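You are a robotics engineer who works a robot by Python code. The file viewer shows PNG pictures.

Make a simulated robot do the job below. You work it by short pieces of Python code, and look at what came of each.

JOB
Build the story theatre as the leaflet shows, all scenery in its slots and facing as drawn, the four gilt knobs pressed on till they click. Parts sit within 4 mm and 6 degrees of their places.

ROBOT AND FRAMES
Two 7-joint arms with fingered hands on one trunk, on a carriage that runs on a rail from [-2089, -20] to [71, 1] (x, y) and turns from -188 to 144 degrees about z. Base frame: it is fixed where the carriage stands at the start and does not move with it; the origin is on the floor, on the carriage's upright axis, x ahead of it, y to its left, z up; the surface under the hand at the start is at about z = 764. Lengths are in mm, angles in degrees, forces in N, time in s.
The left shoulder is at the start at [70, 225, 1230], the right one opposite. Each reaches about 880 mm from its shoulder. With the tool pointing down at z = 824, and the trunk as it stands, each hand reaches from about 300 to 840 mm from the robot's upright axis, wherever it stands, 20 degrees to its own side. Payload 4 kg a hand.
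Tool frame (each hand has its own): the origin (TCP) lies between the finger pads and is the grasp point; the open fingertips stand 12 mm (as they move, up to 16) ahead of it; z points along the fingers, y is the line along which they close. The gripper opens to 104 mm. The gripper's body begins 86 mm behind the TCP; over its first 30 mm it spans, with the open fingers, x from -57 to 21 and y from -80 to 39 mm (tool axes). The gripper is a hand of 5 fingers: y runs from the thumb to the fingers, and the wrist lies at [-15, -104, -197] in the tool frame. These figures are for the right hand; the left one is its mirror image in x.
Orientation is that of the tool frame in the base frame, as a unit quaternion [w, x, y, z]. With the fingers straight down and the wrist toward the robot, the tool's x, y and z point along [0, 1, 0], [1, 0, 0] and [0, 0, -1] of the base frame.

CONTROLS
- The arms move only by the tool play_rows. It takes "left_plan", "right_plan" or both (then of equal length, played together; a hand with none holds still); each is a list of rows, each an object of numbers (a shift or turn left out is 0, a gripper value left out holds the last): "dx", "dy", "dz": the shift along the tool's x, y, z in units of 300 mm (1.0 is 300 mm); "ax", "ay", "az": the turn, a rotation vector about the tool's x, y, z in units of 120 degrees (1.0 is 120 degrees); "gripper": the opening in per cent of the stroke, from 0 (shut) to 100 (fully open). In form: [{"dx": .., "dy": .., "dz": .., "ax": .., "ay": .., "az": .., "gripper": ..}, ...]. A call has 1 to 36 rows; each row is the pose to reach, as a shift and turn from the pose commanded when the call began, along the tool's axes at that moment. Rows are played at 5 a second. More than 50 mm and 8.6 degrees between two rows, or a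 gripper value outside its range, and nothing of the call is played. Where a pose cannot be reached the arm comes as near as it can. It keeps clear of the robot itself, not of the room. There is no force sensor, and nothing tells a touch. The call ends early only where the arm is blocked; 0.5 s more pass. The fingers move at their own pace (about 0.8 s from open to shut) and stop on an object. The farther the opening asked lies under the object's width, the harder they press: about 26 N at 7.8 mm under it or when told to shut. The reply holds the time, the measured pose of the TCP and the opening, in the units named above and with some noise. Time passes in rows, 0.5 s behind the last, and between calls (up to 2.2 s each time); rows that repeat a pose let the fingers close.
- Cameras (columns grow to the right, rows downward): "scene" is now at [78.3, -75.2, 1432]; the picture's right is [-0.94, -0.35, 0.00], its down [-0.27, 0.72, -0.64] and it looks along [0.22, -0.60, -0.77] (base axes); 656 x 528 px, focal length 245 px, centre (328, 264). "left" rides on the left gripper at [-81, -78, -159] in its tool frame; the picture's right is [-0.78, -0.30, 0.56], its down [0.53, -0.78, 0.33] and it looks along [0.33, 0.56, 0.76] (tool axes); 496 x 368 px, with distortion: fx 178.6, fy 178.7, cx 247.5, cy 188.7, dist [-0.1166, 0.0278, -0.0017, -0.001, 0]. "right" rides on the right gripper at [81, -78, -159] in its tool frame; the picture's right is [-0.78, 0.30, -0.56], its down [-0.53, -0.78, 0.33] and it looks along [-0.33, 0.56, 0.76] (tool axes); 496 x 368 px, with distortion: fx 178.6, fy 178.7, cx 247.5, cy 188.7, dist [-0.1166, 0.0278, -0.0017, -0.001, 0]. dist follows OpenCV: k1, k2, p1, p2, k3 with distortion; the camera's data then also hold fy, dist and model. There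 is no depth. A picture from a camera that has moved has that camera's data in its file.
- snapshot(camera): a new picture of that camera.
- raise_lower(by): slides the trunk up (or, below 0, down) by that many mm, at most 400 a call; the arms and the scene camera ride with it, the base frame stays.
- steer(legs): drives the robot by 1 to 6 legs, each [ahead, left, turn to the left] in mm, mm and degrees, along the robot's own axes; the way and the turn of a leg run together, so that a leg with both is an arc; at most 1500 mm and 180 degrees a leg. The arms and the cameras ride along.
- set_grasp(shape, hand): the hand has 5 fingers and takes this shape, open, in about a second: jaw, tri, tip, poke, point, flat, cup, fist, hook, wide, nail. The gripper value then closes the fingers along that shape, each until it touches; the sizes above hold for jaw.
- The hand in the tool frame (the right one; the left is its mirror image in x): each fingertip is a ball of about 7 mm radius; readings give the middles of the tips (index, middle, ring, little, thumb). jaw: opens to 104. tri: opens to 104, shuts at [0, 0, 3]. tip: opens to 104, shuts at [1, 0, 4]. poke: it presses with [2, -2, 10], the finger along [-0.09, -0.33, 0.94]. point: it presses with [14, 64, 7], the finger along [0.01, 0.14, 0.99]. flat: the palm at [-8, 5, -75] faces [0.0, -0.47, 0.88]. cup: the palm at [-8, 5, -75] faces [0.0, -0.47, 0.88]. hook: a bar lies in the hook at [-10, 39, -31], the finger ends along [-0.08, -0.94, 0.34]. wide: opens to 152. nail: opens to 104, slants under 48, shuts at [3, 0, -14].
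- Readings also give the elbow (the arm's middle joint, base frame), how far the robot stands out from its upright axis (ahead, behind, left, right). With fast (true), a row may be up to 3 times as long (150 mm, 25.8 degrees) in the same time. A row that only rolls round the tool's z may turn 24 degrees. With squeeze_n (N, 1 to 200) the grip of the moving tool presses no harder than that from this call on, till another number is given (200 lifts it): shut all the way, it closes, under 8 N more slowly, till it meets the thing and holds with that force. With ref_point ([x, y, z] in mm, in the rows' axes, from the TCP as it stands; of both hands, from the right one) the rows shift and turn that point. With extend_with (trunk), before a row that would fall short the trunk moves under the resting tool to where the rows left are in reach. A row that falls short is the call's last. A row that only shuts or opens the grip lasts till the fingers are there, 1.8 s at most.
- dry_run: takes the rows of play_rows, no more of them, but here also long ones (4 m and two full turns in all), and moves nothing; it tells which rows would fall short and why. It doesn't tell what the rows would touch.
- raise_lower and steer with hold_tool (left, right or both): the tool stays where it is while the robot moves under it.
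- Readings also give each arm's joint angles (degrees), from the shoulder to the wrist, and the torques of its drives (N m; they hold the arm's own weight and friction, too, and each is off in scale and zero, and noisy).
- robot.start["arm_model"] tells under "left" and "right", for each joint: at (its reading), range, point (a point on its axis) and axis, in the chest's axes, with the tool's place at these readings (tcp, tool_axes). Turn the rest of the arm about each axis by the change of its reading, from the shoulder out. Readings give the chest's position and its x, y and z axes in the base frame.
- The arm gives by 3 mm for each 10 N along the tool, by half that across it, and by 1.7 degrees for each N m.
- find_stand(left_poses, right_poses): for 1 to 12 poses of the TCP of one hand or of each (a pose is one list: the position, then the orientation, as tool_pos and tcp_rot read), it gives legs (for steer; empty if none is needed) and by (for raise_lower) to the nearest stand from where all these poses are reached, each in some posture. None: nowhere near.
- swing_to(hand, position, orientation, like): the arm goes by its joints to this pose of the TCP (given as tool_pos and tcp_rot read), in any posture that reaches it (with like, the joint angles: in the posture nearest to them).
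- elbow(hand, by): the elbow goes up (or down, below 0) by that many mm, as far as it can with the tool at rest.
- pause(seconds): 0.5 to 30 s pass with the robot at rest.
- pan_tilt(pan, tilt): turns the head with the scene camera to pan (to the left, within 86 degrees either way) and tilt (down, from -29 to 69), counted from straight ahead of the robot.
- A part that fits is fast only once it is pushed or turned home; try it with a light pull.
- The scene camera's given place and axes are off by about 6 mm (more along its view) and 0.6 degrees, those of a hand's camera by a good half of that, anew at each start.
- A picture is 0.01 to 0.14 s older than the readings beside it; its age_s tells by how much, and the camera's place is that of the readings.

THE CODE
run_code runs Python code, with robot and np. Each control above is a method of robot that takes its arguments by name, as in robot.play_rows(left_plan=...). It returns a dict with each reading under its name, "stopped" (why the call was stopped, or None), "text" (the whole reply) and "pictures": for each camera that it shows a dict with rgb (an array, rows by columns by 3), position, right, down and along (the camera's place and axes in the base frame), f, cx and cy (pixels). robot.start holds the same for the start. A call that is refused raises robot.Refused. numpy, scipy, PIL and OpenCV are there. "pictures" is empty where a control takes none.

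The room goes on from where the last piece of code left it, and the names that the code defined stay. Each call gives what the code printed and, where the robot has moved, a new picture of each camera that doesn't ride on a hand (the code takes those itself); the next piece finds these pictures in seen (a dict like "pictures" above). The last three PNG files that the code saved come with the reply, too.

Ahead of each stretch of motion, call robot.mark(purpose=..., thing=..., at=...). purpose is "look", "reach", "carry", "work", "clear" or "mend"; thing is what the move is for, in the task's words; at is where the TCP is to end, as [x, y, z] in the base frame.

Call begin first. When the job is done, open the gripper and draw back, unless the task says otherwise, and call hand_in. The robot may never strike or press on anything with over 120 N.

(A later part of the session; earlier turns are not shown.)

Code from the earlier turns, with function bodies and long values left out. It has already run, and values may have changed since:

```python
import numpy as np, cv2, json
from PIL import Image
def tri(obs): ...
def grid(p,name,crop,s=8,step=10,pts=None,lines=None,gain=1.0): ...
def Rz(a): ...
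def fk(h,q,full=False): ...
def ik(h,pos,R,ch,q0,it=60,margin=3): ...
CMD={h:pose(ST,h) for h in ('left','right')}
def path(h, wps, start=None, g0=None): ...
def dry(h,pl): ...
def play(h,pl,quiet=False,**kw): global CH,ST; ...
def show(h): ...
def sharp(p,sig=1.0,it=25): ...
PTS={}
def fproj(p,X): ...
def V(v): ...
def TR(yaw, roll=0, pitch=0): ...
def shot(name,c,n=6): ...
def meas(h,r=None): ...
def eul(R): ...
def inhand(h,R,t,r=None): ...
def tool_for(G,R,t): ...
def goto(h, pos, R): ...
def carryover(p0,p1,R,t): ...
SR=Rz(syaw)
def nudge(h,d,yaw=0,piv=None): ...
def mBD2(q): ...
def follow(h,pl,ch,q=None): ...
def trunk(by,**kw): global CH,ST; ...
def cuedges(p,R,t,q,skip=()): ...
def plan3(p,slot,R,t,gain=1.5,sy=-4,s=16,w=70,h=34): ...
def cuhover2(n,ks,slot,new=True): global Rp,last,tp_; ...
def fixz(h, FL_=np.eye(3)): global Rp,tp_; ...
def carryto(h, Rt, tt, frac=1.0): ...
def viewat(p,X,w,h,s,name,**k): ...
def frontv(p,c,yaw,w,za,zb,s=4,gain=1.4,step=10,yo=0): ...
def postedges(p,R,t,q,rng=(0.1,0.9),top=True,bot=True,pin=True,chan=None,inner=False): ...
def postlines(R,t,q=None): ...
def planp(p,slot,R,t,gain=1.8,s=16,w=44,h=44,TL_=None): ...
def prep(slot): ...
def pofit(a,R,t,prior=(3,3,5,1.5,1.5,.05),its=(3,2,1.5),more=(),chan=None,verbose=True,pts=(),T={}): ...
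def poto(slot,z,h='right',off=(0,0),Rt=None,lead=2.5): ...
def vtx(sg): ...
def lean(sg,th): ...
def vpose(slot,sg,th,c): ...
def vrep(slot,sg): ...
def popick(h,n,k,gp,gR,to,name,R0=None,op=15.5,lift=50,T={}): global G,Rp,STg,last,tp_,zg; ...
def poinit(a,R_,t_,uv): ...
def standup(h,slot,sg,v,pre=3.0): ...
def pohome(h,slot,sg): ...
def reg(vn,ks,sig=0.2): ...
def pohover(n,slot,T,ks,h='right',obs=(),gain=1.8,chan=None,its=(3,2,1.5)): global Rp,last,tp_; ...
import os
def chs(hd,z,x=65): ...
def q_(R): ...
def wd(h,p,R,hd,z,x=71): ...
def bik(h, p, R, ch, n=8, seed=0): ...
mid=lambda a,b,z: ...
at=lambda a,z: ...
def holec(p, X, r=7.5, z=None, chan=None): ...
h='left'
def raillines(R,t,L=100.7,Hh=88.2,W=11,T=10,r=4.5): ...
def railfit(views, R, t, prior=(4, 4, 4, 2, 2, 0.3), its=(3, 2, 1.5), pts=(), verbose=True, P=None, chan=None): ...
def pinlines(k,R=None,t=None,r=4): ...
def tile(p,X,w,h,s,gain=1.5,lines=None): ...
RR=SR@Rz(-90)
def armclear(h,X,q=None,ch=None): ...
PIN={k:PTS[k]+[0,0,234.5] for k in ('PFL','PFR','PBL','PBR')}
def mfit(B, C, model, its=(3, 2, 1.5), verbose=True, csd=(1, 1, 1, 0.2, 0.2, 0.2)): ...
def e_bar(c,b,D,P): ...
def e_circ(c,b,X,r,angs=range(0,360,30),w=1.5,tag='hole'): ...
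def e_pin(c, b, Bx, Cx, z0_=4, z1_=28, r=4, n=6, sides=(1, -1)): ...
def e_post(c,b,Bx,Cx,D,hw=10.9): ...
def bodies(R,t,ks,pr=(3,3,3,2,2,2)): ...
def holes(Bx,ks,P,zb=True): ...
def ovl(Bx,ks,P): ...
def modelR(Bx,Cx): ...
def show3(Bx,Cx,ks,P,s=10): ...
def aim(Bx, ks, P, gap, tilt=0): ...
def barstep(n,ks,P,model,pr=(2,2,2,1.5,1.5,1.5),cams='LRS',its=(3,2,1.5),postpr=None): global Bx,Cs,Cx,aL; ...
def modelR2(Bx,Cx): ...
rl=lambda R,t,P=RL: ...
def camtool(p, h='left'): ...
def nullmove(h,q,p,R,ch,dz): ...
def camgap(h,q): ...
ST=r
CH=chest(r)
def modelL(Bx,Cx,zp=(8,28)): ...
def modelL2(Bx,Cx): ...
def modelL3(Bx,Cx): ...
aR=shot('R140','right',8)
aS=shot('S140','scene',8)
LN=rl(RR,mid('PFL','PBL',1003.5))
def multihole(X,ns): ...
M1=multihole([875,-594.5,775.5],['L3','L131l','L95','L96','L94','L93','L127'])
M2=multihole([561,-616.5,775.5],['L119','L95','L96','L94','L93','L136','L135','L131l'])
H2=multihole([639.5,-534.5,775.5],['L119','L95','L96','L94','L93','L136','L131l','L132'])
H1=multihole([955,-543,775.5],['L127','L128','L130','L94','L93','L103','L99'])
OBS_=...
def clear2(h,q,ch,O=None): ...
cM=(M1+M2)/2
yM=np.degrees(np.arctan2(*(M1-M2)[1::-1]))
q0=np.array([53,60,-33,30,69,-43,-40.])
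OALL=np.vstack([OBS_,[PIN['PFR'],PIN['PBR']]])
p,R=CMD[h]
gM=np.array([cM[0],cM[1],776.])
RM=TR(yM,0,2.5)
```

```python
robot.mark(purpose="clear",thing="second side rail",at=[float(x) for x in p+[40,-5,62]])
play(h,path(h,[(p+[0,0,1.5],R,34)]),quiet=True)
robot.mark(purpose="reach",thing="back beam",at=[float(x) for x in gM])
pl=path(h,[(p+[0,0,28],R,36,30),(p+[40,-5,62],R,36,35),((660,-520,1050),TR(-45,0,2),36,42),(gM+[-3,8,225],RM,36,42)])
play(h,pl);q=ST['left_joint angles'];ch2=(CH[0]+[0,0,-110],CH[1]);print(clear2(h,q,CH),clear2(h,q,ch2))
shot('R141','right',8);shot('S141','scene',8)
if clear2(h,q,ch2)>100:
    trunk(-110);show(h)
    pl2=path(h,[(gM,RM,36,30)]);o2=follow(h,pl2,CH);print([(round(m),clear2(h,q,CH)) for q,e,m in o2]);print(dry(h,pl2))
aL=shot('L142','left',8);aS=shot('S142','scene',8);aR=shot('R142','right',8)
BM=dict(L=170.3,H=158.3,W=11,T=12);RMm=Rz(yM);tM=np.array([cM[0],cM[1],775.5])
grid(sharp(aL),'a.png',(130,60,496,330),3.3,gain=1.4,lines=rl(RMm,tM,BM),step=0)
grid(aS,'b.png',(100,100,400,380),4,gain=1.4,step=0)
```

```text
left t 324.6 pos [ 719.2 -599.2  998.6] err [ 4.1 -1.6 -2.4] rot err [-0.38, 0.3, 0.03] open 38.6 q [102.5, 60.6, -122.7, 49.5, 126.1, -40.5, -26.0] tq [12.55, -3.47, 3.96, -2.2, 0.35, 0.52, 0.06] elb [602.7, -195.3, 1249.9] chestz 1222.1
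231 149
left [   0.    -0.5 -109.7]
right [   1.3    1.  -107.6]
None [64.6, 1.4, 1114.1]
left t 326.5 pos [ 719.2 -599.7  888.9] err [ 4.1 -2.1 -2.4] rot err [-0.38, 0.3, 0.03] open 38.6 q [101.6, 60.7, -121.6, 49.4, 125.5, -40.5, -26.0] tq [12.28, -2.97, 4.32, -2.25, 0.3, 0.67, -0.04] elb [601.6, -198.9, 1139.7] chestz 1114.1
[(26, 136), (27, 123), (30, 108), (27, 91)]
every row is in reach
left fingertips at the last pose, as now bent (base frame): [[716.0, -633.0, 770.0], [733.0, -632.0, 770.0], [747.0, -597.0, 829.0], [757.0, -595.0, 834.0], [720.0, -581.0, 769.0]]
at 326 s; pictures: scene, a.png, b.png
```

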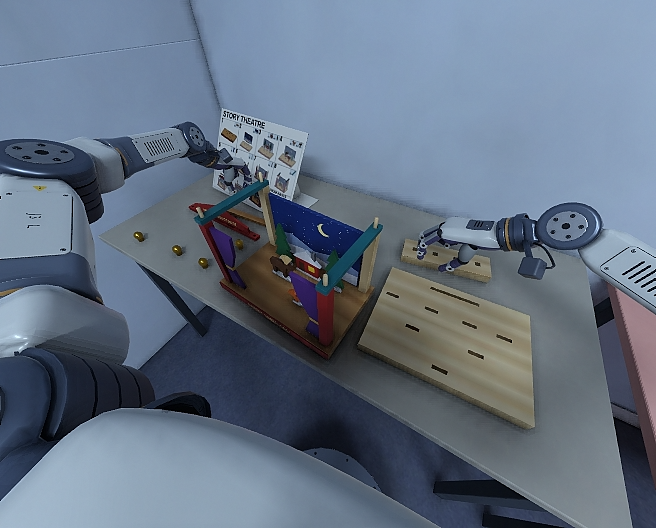

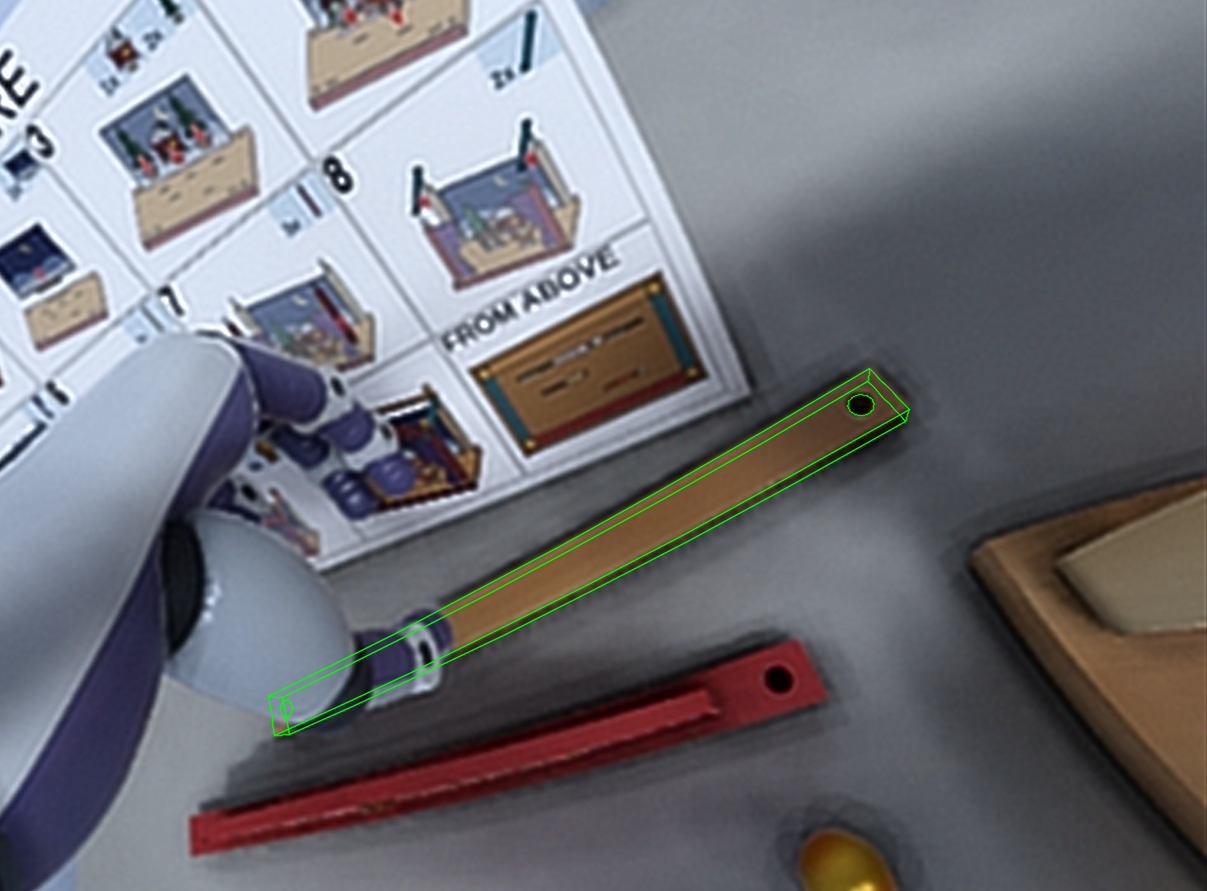

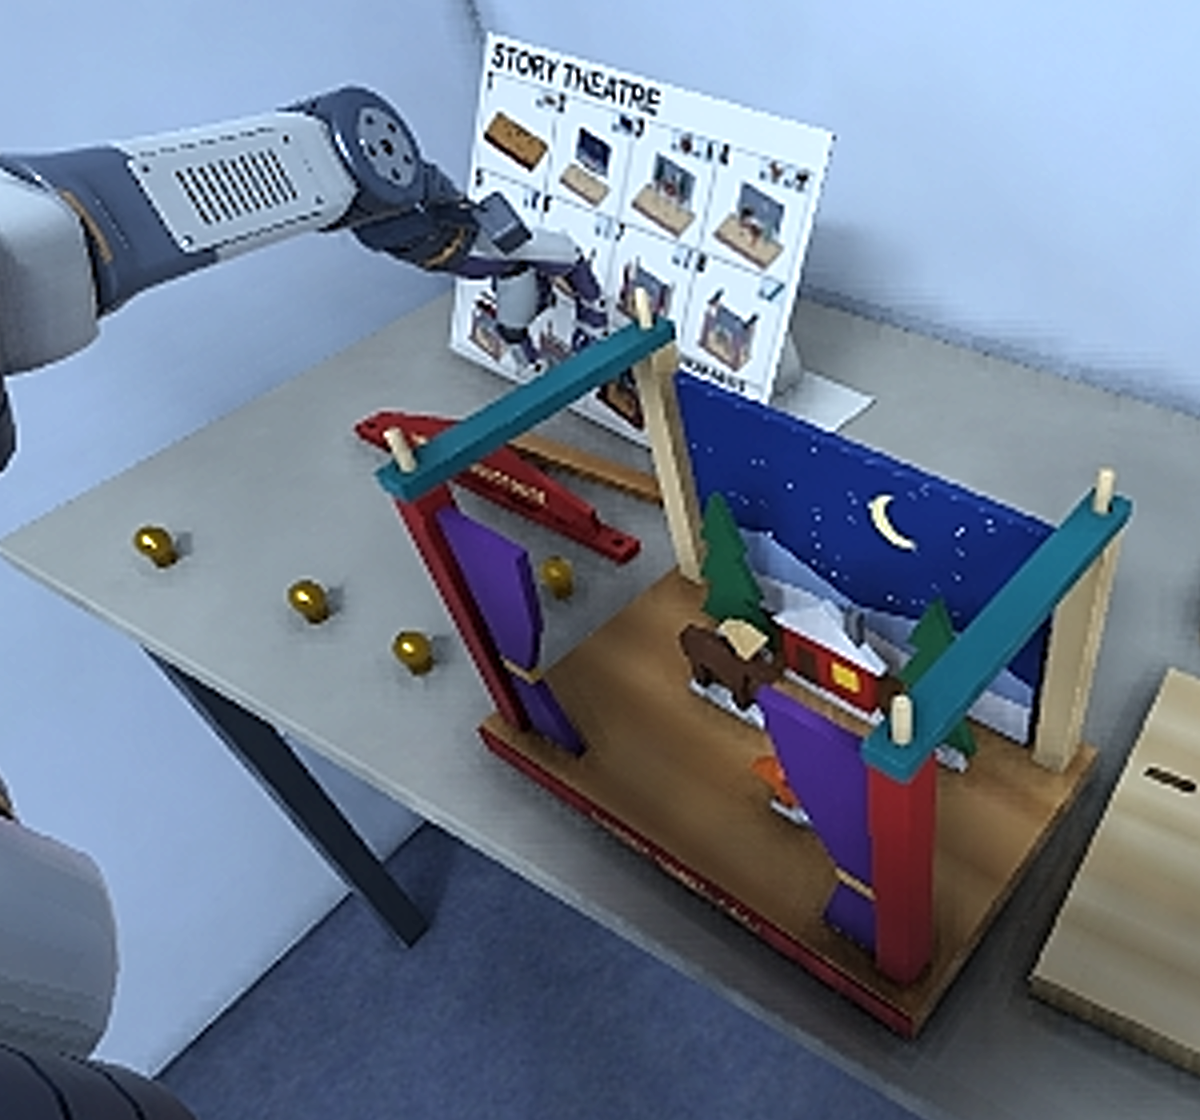

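```python
RM=TR(yM,0,1.8);gM=np.array([cM[0],cM[1]-0.5,776.])
w=goto(h,gM+[0,0,50],RM);play(h,path(h,[(*w,36,32)]));c=clear2(h,ST['left_joint angles'],CH);print(c)
w=goto(h,gM+[0,0,12],RM);pl2=path(h,[(*w,35,19)]);o2=follow(h,pl2+[(gM,RM,30)],CH);cl=[clear2(h,q,CH) for q,e,m in o2];print(cl)
if min(cl)>80:
    play(h,pl2);print(clear2(h,ST['left_joint angles'],CH))
aL=shot('L143','left',8);aS=shot('S143','scene',8);aR=shot('R143','right',8)
c,d=holec(sharp(aL),M2,z=775.5);print(c,d)
grid(sharp(aL),'a.png',(200,90,440,280),5,gain=1.8,lines=rl(RMm,tM,BM),step=10)
grid(aS,'b.png',(100,130,300,300),6,gain=1.4,step=0)
```

```text
left t 327.3 pos [ 715.5 -608.8  824.7] err [ 1.4 -4.7 -3.7] rot err [-0.15, 0.31, -0.21] open 38.6 q [90.3, 56.7, -116.4, 42.9, 129.4, -37.2, -30.8] tq [13.82, -0.04, 3.08, -2.16, 0.15, 0.58, 0.02] elb [587.2, -220.2, 1108.9] chestz 1114.1
113
[110, 102, 90]
left t 328.3 pos [ 720.2 -603.7  789.2] err [ 3.5 -2.3 -2.5] rot err [0.04, 0.32, -0.36] open 36.9 q [83.5, 55.4, -112.0, 38.9, 132.4, -35.7, -35.6] tq [13.57, 1.13, 3.05, -2.11, 0.14, 0.57, 0.03] elb [583.9, -225.7, 1086.8] chestz 1114.1
97
[ 560.1 -615.5  775.5] 9.505073447042038
at 328 s; pictures: scene, a.png, b.png
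```

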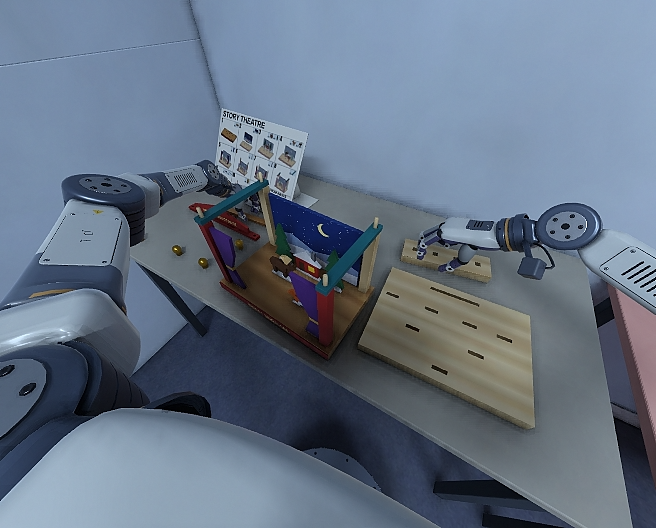

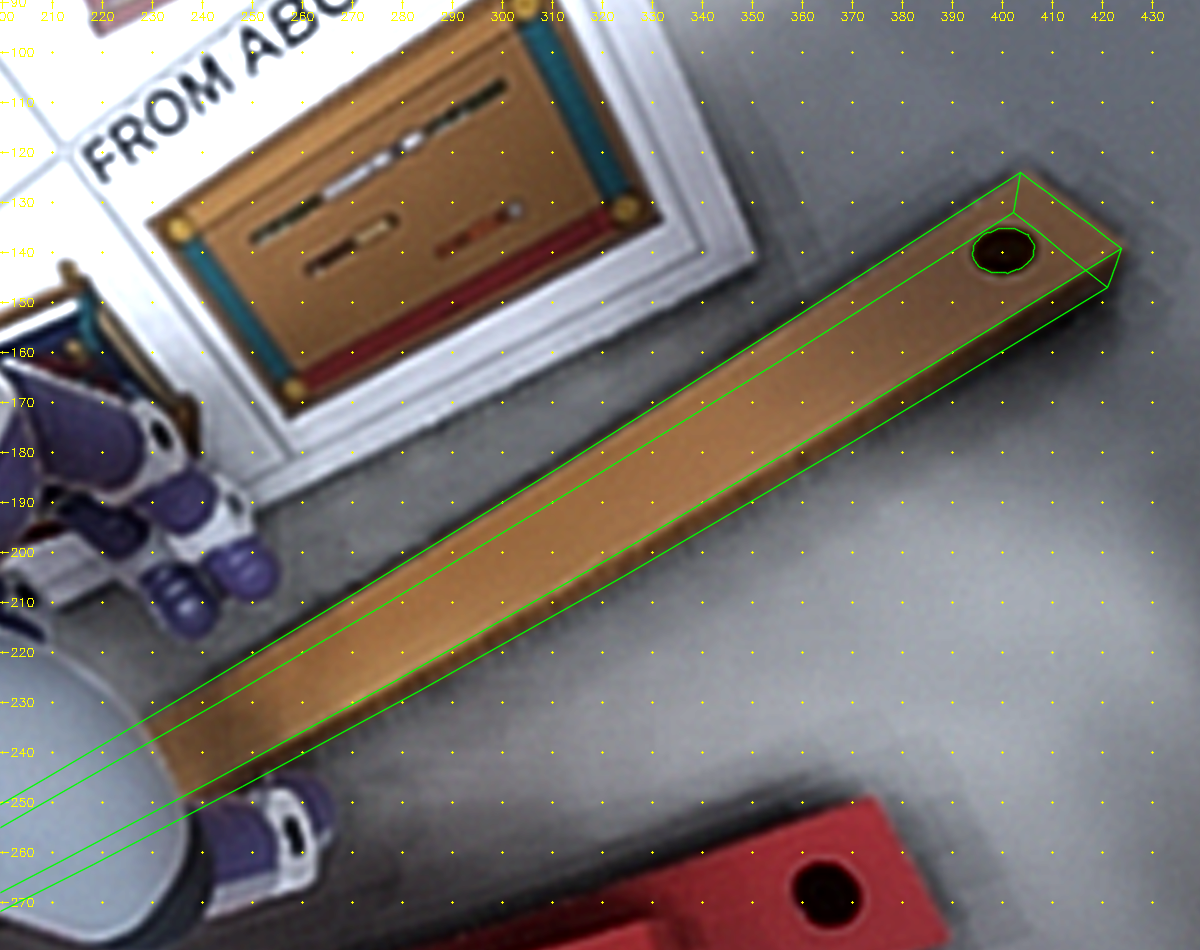

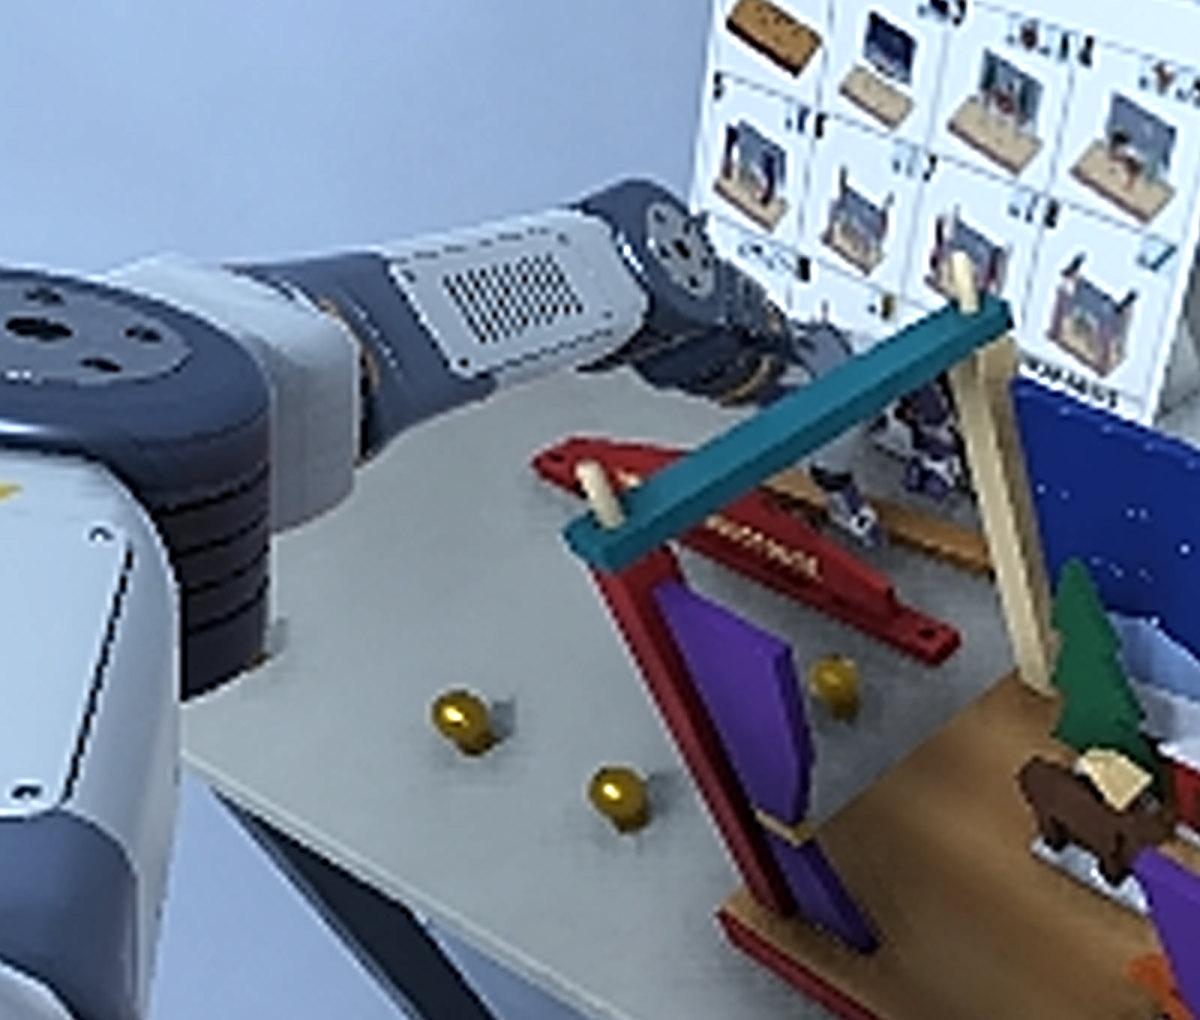

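```python
p,R=CMD[h]
play(h,path(h,[(p+[-1.5,-1.2,-10],R,33,10),(p+[-1.5,-1.2,-16],R,31,3)]));p,R=meas(h);print([p+R@np.array(t) for t in ST['left_fingertips']],clear2(h,ST['left_joint angles'],CH))
a=shot('L144','left',8);print(np.array(a['position'])-np.array(aL['position']))
grid(sharp(a),'a.png',(210,180,300,270),12,gain=2,lines=None,step=10)
```

```text
left t 329.5 pos [ 718.3 -605.9  775.9] err [ 3.1 -3.3  0.2] rot err [-0.19, 0.31, -0.01] open 29.9 q [80.9, 54.1, -110.2, 36.8, 133.5, -35.2, -37.2] tq [10.28, 1.27, 1.33, -2.01, -0.37, -0.2, -0.03] elb [579.6, -231.2, 1077.6] chestz 1116.9
[array([ 710.2, -629.3,  772.7]), array([ 729.3, -627.7,  772.7]), array([ 742.6, -595.1,  832. ]), array([ 754.4, -593.5,  838.4]), array([ 717. , -586. ,  773.8])] 90
[ -1.1  -3.2 -13.2]
at 330 s; pictures: scene, a.png
```

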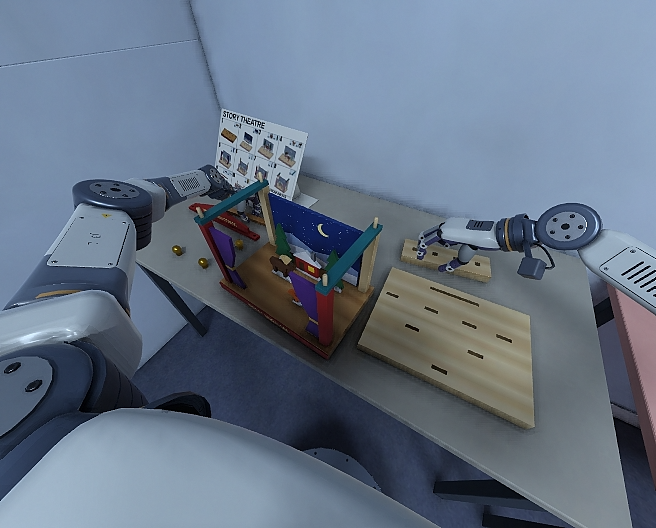

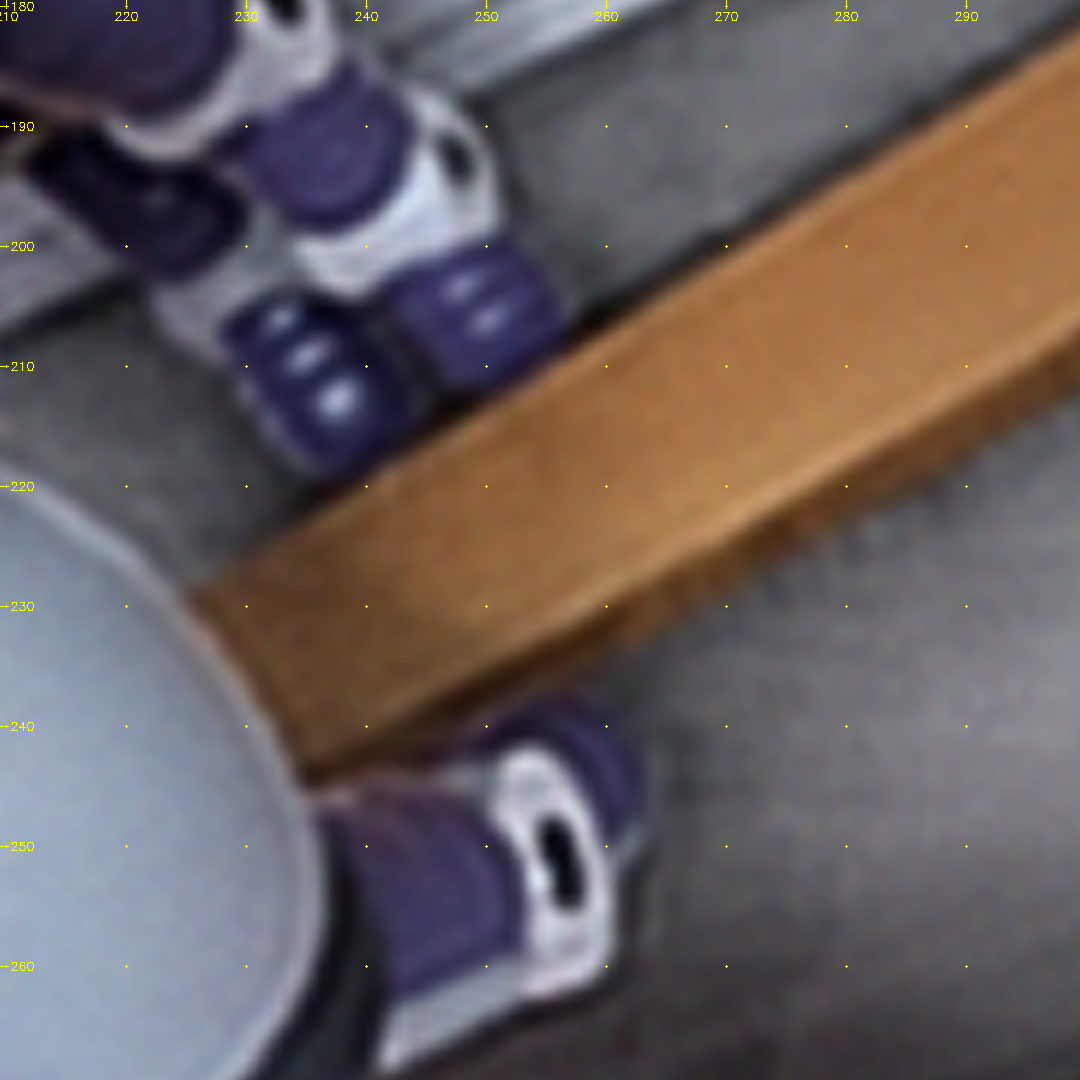

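```python
p,R=CMD[h];play(h,path(h,[(p+[0,0,1.0],R,14)]));print(ST['left_fingertips'])
ag=shot('L145g','left',8)
c,d=holec(sharp(ag),M2,z=775.5);print(c,d)
EB={'t+':(.03,.46,14),'t-':(.03,.46,14)}
Rr,tr=railfit([(ag,EB)],RMm,tM+(c-M2)*[.5,.5,0],prior=(.01,.01,4,3,3,.01),pts=[(ag,(-BM['H'],0,0),fproj(ag,c[None])[0])]*4,P=BM)
print(inhand(h,Rr,tr))
robot.mark(purpose="carry",thing="back beam",at=[383.,-516.,1016.])
p,R=CMD[h];play(h,path(h,[(p+[0,0,14],R,None,7),(p+[0,2,45],R,None,16)]));print(ST['left_fingertips'],clear2(h,ST['left_joint angles'],CH))
aL=shot('L145l','left',8);R_,t_=carryover(ag,aL,Rr,tr)
grid(sharp(aL),'a.png',(200,90,440,280),5,gain=1.8,lines=rl(R_,t_,BM),step=10)
aS=shot('S145','scene',8);viewat(aS,t_,110,80,10,'b.png',gain=1.5,lines=rl(R_,t_,BM),step=0)
```

```text
left t 330.9 pos [ 718.6 -605.4  775.5] err [ 3.4 -2.8 -1.2] rot err [0.04, 0.32, -0.13] open 16.1 q [81.2, 54.5, -110.4, 37.5, 133.1, -35.0, -36.8] tq [11.89, 1.13, 2.83, -1.54, 0.19, 0.53, -0.06] elb [581.1, -231.4, 1074.1] chestz 1116.8
[[-8.3, 12.6, 4.4], [8.0, 14.5, 3.7], [25.2, -6.8, -59.4], [35.7, -6.6, -66.3], [0.7, -20.0, 3.4]]
[ 559.1 -611.8  775.5] 9.437380451862461
edges [(14, 0.08, 0.11), (14, -0.03, 0.05)]
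eul(yaw,x,y) [3.44, -0.0, 0.0] t [ 717.2 -602.1  775.5] par [] sd [0.01, 0.01, 0.07, 0.12, 0.13, 0.01]
(array([[ 1.,  0., -0.],
       [ 0., -1.,  0.],
       [-0., -0., -1.]]), array([-1.2, -3.4, -0.1]))
left t 332.5 pos [ 719.5 -602.   820.4] err [ 4.3 -1.4 -1.3] rot err [0.04, 0.32, -0.13] open 16.6 q [89.9, 57.6, -116.6, 43.6, 130.2, -36.4, -31.6] tq [13.33, -0.76, 3.7, -2.58, 0.33, 0.55, 0.01] elb [590.6, -216.2, 1105.2] chestz 1117.2
[[-9.0, 13.6, 4.4], [8.3, 13.3, 3.9], [24.9, -4.2, -65.5], [36.8, -5.9, -69.6], [0.0, -17.8, 2.9]] 117
at 332 s; pictures: scene, a.png, b.png
```

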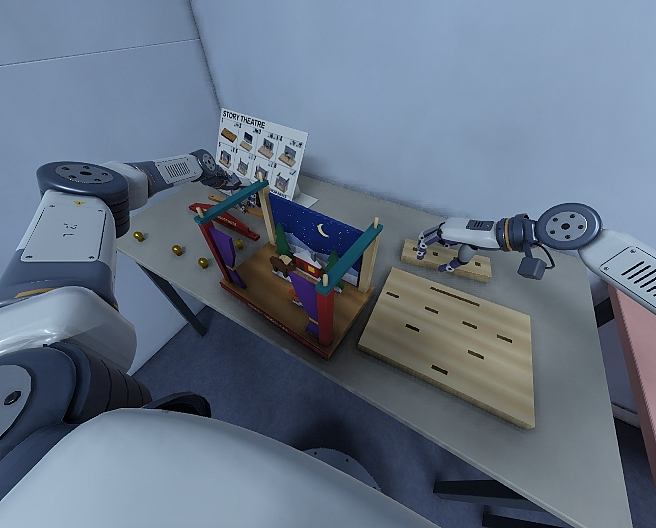

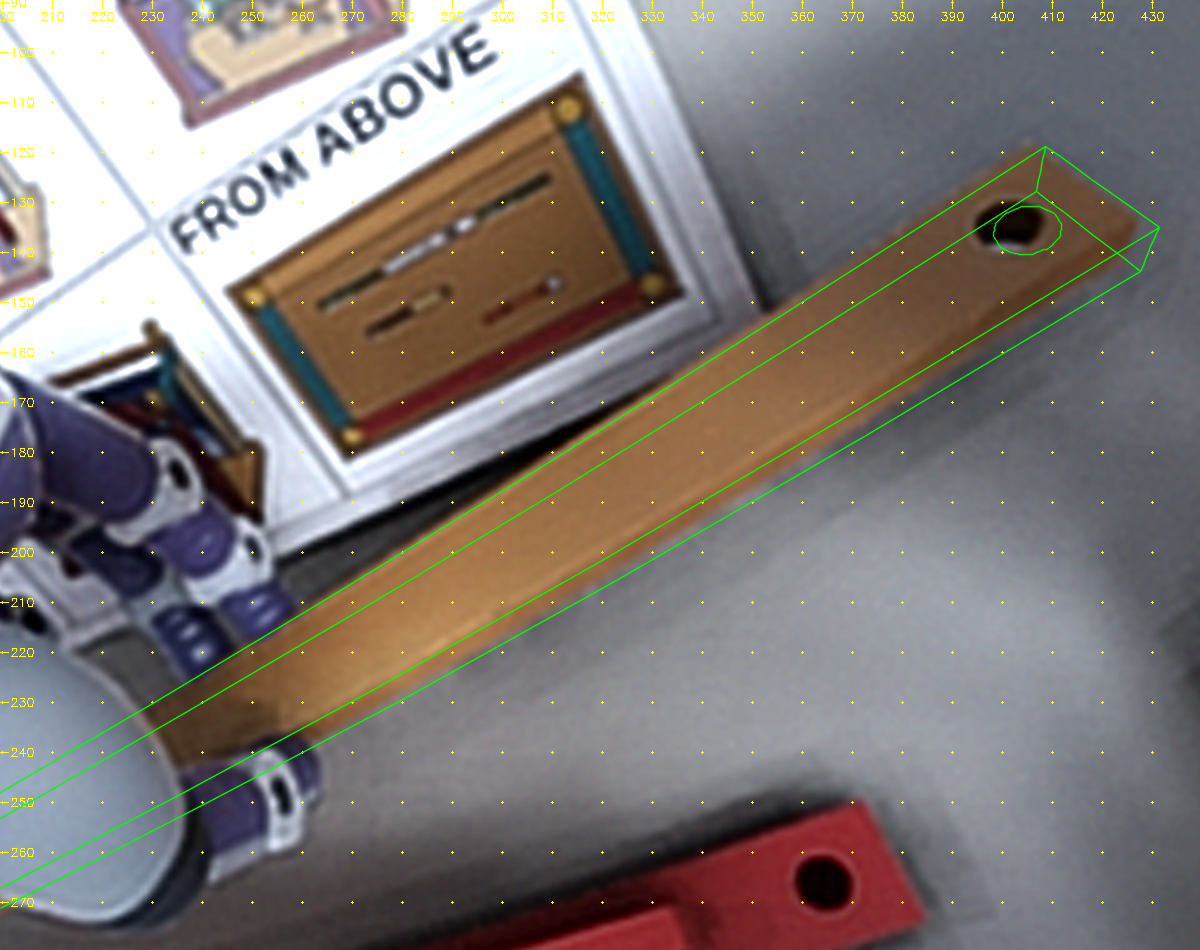

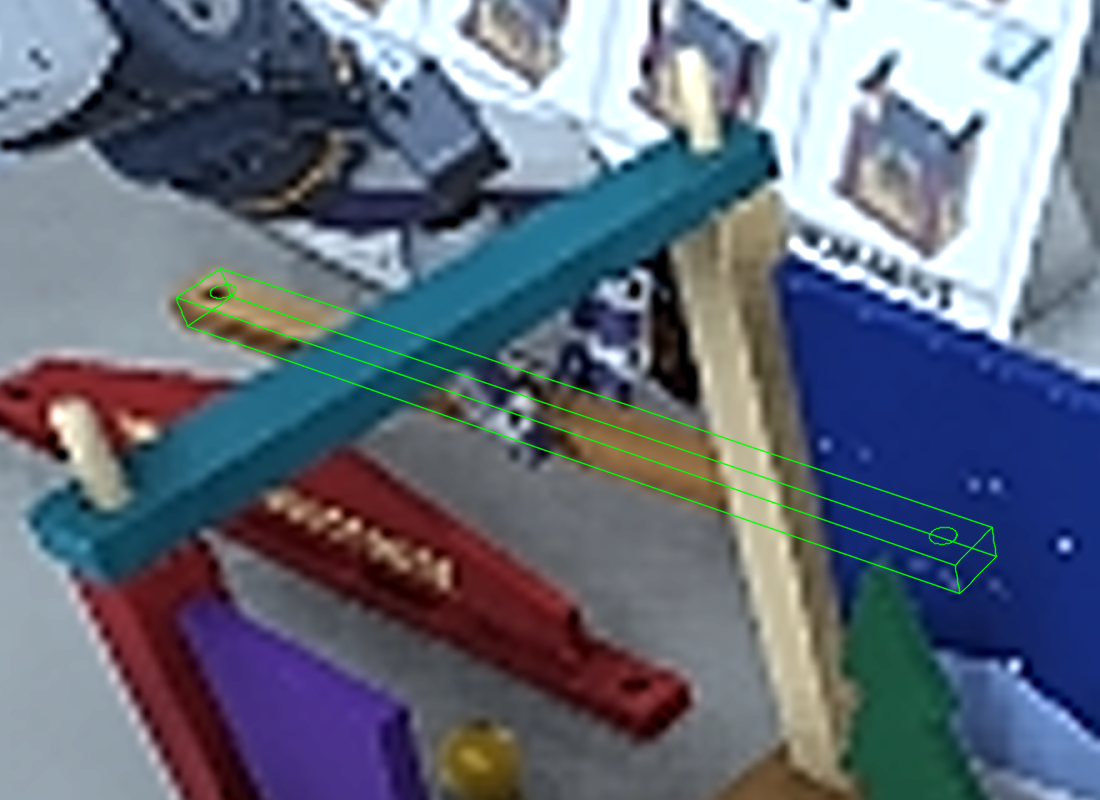

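```python
ims=[]
for p_ in (V('L144'),ag,aL):
    grid(sharp(p_),'t.png',(220,195,290,265),6,gain=1.8,step=0);ims.append(np.array(Image.open('t.png')))
im2=[]
for p_ in (V('L144'),ag,aL):
    grid(sharp(p_),'t.png',(370,105,440,175),6,gain=2.0,step=0);im2.append(np.array(Image.open('t.png')))
im3=[]
for n in ('L134g','L134l','L131g'):
    grid(sharp(V(n)),'t.png',(220,195,290,265),6,gain=1.8,step=0);im3.append(np.array(Image.open('t.png')))
os.remove('t.png');Image.fromarray(np.vstack([np.hstack(ims),np.hstack(im2),np.hstack(im3)])).save('a.png')
def mB(Bx,Cx):
    return e_bar('L','bar',{'t-':(.03,.46,16),'b+':(.03,.44,16,(1,0,-1)),'t+':(.03,.44,16,(1,1,1)),'et-':(.2,.8,5,(1,0,-1))},BM)+e_circ('L','bar',(-BM['H'],0,0),4.6,w=3)+e_bar('S','bar',{'t-':(.88,.98,3),'b+':(.88,.98,3),'t-2':(.32,.44,4),'b+2':(.32,.42,4)},BM)
Bx,Cx=mfit({'bar':[R_,t_+[2,-1,0],(8,3,3,2,2,1)]},{'L':sharp(aL),'S':aS},mB,its=(2.5,1.5,1.2));print(eul(Bx['bar'][0]),Bx['bar'][1],t_)
grid(Cx['L'],'b.png',(200,90,440,280),5,gain=1.8,lines=rl(*Bx['bar'],BM),step=10)
```

```text
L:bar:t- 16 0.17/0.29; L:bar:b+ 16 -0.12/0.17; L:bar:t+ 16 0.12/0.31; L:bar:et- 5 0.29/0.19; L:bar:hole 12 0.26/0.45; S:bar:t- 2 0.04/0.07; S:bar:b+ 3 -0.16/0.03; S:bar:t-2 3 0.22/0.61; S:bar:b+2 4 0.01/0.06
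cams {'L': [0.34, 0.03, 0.35, 0.0, -0.2, -0.08], 'S': [0.01, -0.09, 0.14, -0.1, 0.02, 0.05]}
[ 4.5 -2.3 -0.9] [ 718.2 -601.3  817.2] [ 718.1 -600.5  817.8]
at 332 s; pictures: a.png, b.png
```

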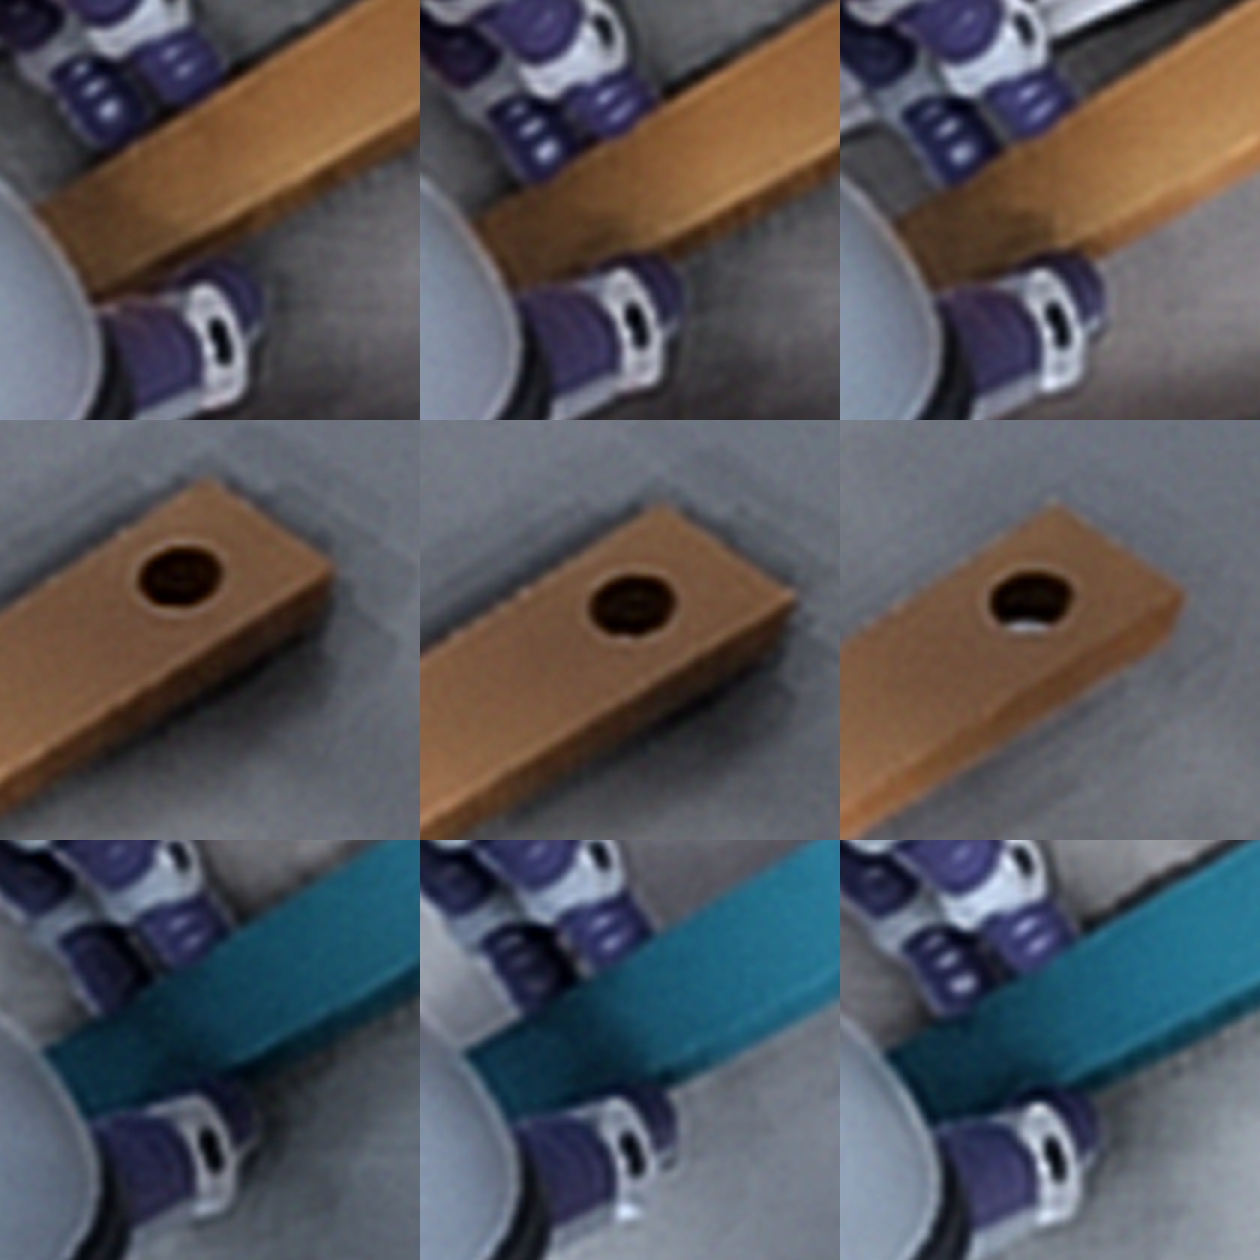

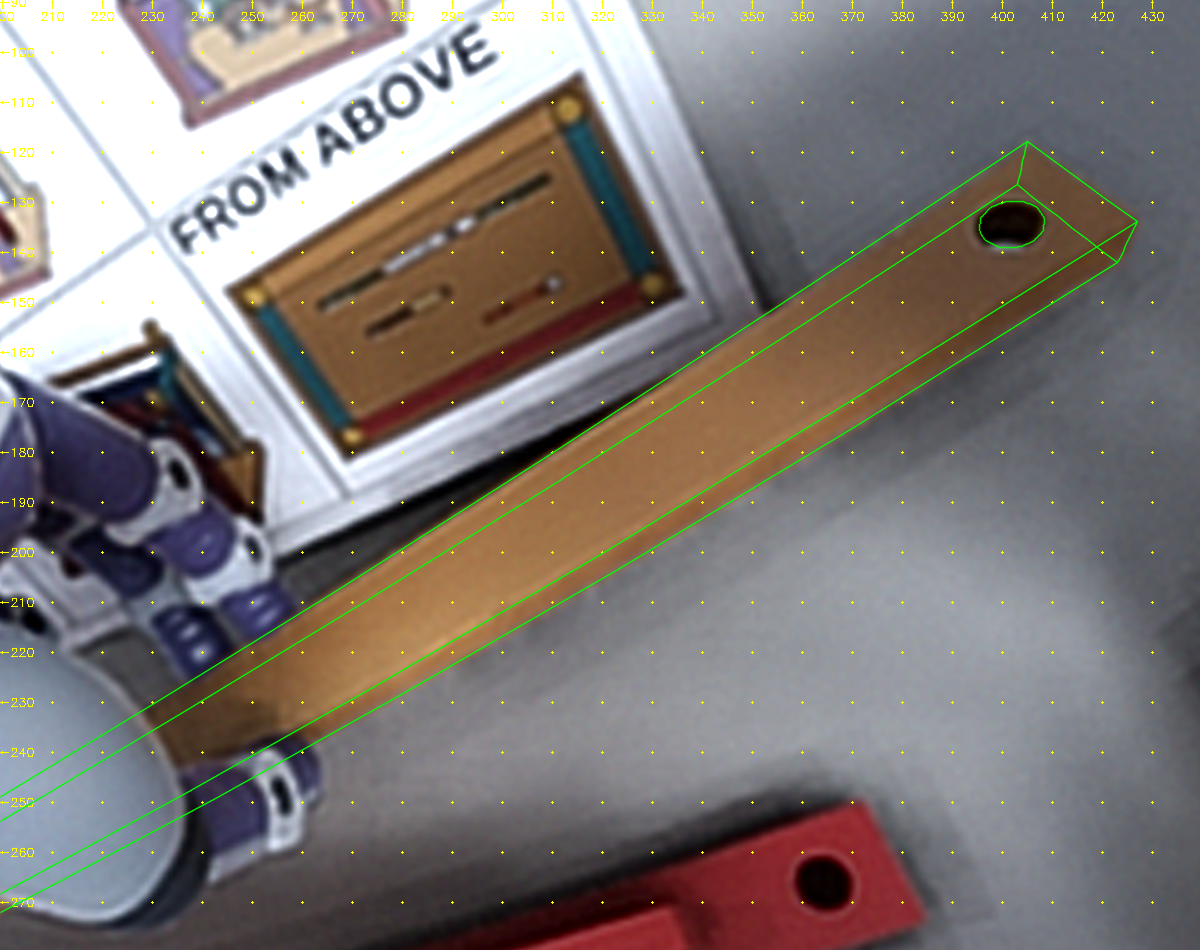

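```python
G=inhand(h,*Bx['bar']);cBk=mid('PBR','PBL',1048.);ks=('PBR','PBL')
W=[(*tool_for(G,Rz(3),[716,-596,960]),None,36),(*tool_for(G,Rz(0),[690,-590,1052]),None,36),(*tool_for(G,SR,[440,-570,1062]),None,36),(*tool_for(G,SR,cBk+[8,-18,8]),None,28),(*tool_for(G,SR,cBk),None,12)]
pl=path(h,W);o=follow(h,pl,CH);print([(round(m),clear2(h,q,CH,OALL)) for q,e,m in o]);print(dry(h,pl))
play(h,pl);print(ST['left_fingertips'],clear2(h,ST['left_joint angles'],CH,OALL))
b=shot('L146','left',8);aS=shot('S146','scene',8);aR=shot('R146','right',8)
R_,t_=carryover(Cx['L'],b,*Bx['bar']);aL=b
LN=rl(R_,t_,BM)+pinlines('PBR')+pinlines('PBL')
grid(sharp(aL),'a.png',(140,90,440,310),4,gain=1.6,lines=LN,step=10)
viewat(aR,t_-[110,0,0],130,110,8,'b.png',gain=1.3,lines=LN,step=10)
viewat(aS,t_-[20,0,0],170,110,7,'c.png',gain=1.5,lines=LN,step=10)
```

```text
[(27, 133), (27, 149), (26, 165), (27, 182), (26, 197), (26, 212), (26, 226), (24, 229), (22, 228), (21, 226), (20, 225), (20, 227), (20, 230), (19, 237), (19, 239), (19, 241), (18, 244), (18, 242), (17, 241)]
every row is in reach
left fingertips at the last pose, as now bent (base frame): [[379.0, -531.0, 1045.0], [397.0, -533.0, 1044.0], [415.0, -517.0, 1113.0], [428.0, -516.0, 1118.0], [391.0, -500.0, 1046.0]]
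left t 336.8 pos [ 386.2 -519.1 1046.5] err [ 1.6 -2.1 -4.6] rot err [0.08, 0.1, -0.02] open 16.3 q [133.1, 61.3, -120.4, 110.2, 90.0, -61.1, 39.1] tq [9.98, -4.69, 5.34, -2.91, -0.48, 0.5, -0.03] elb [599.1, -154.8, 1227.3] chestz 1117.4
[[-9.1, 13.2, 3.9], [8.3, 13.3, 3.9], [24.9, -4.2, -65.5], [36.1, -5.8, -71.8], [0.1, -18.8, 3.1]] 227
at 337 s; pictures: scene, a.png, b.png, c.png
```

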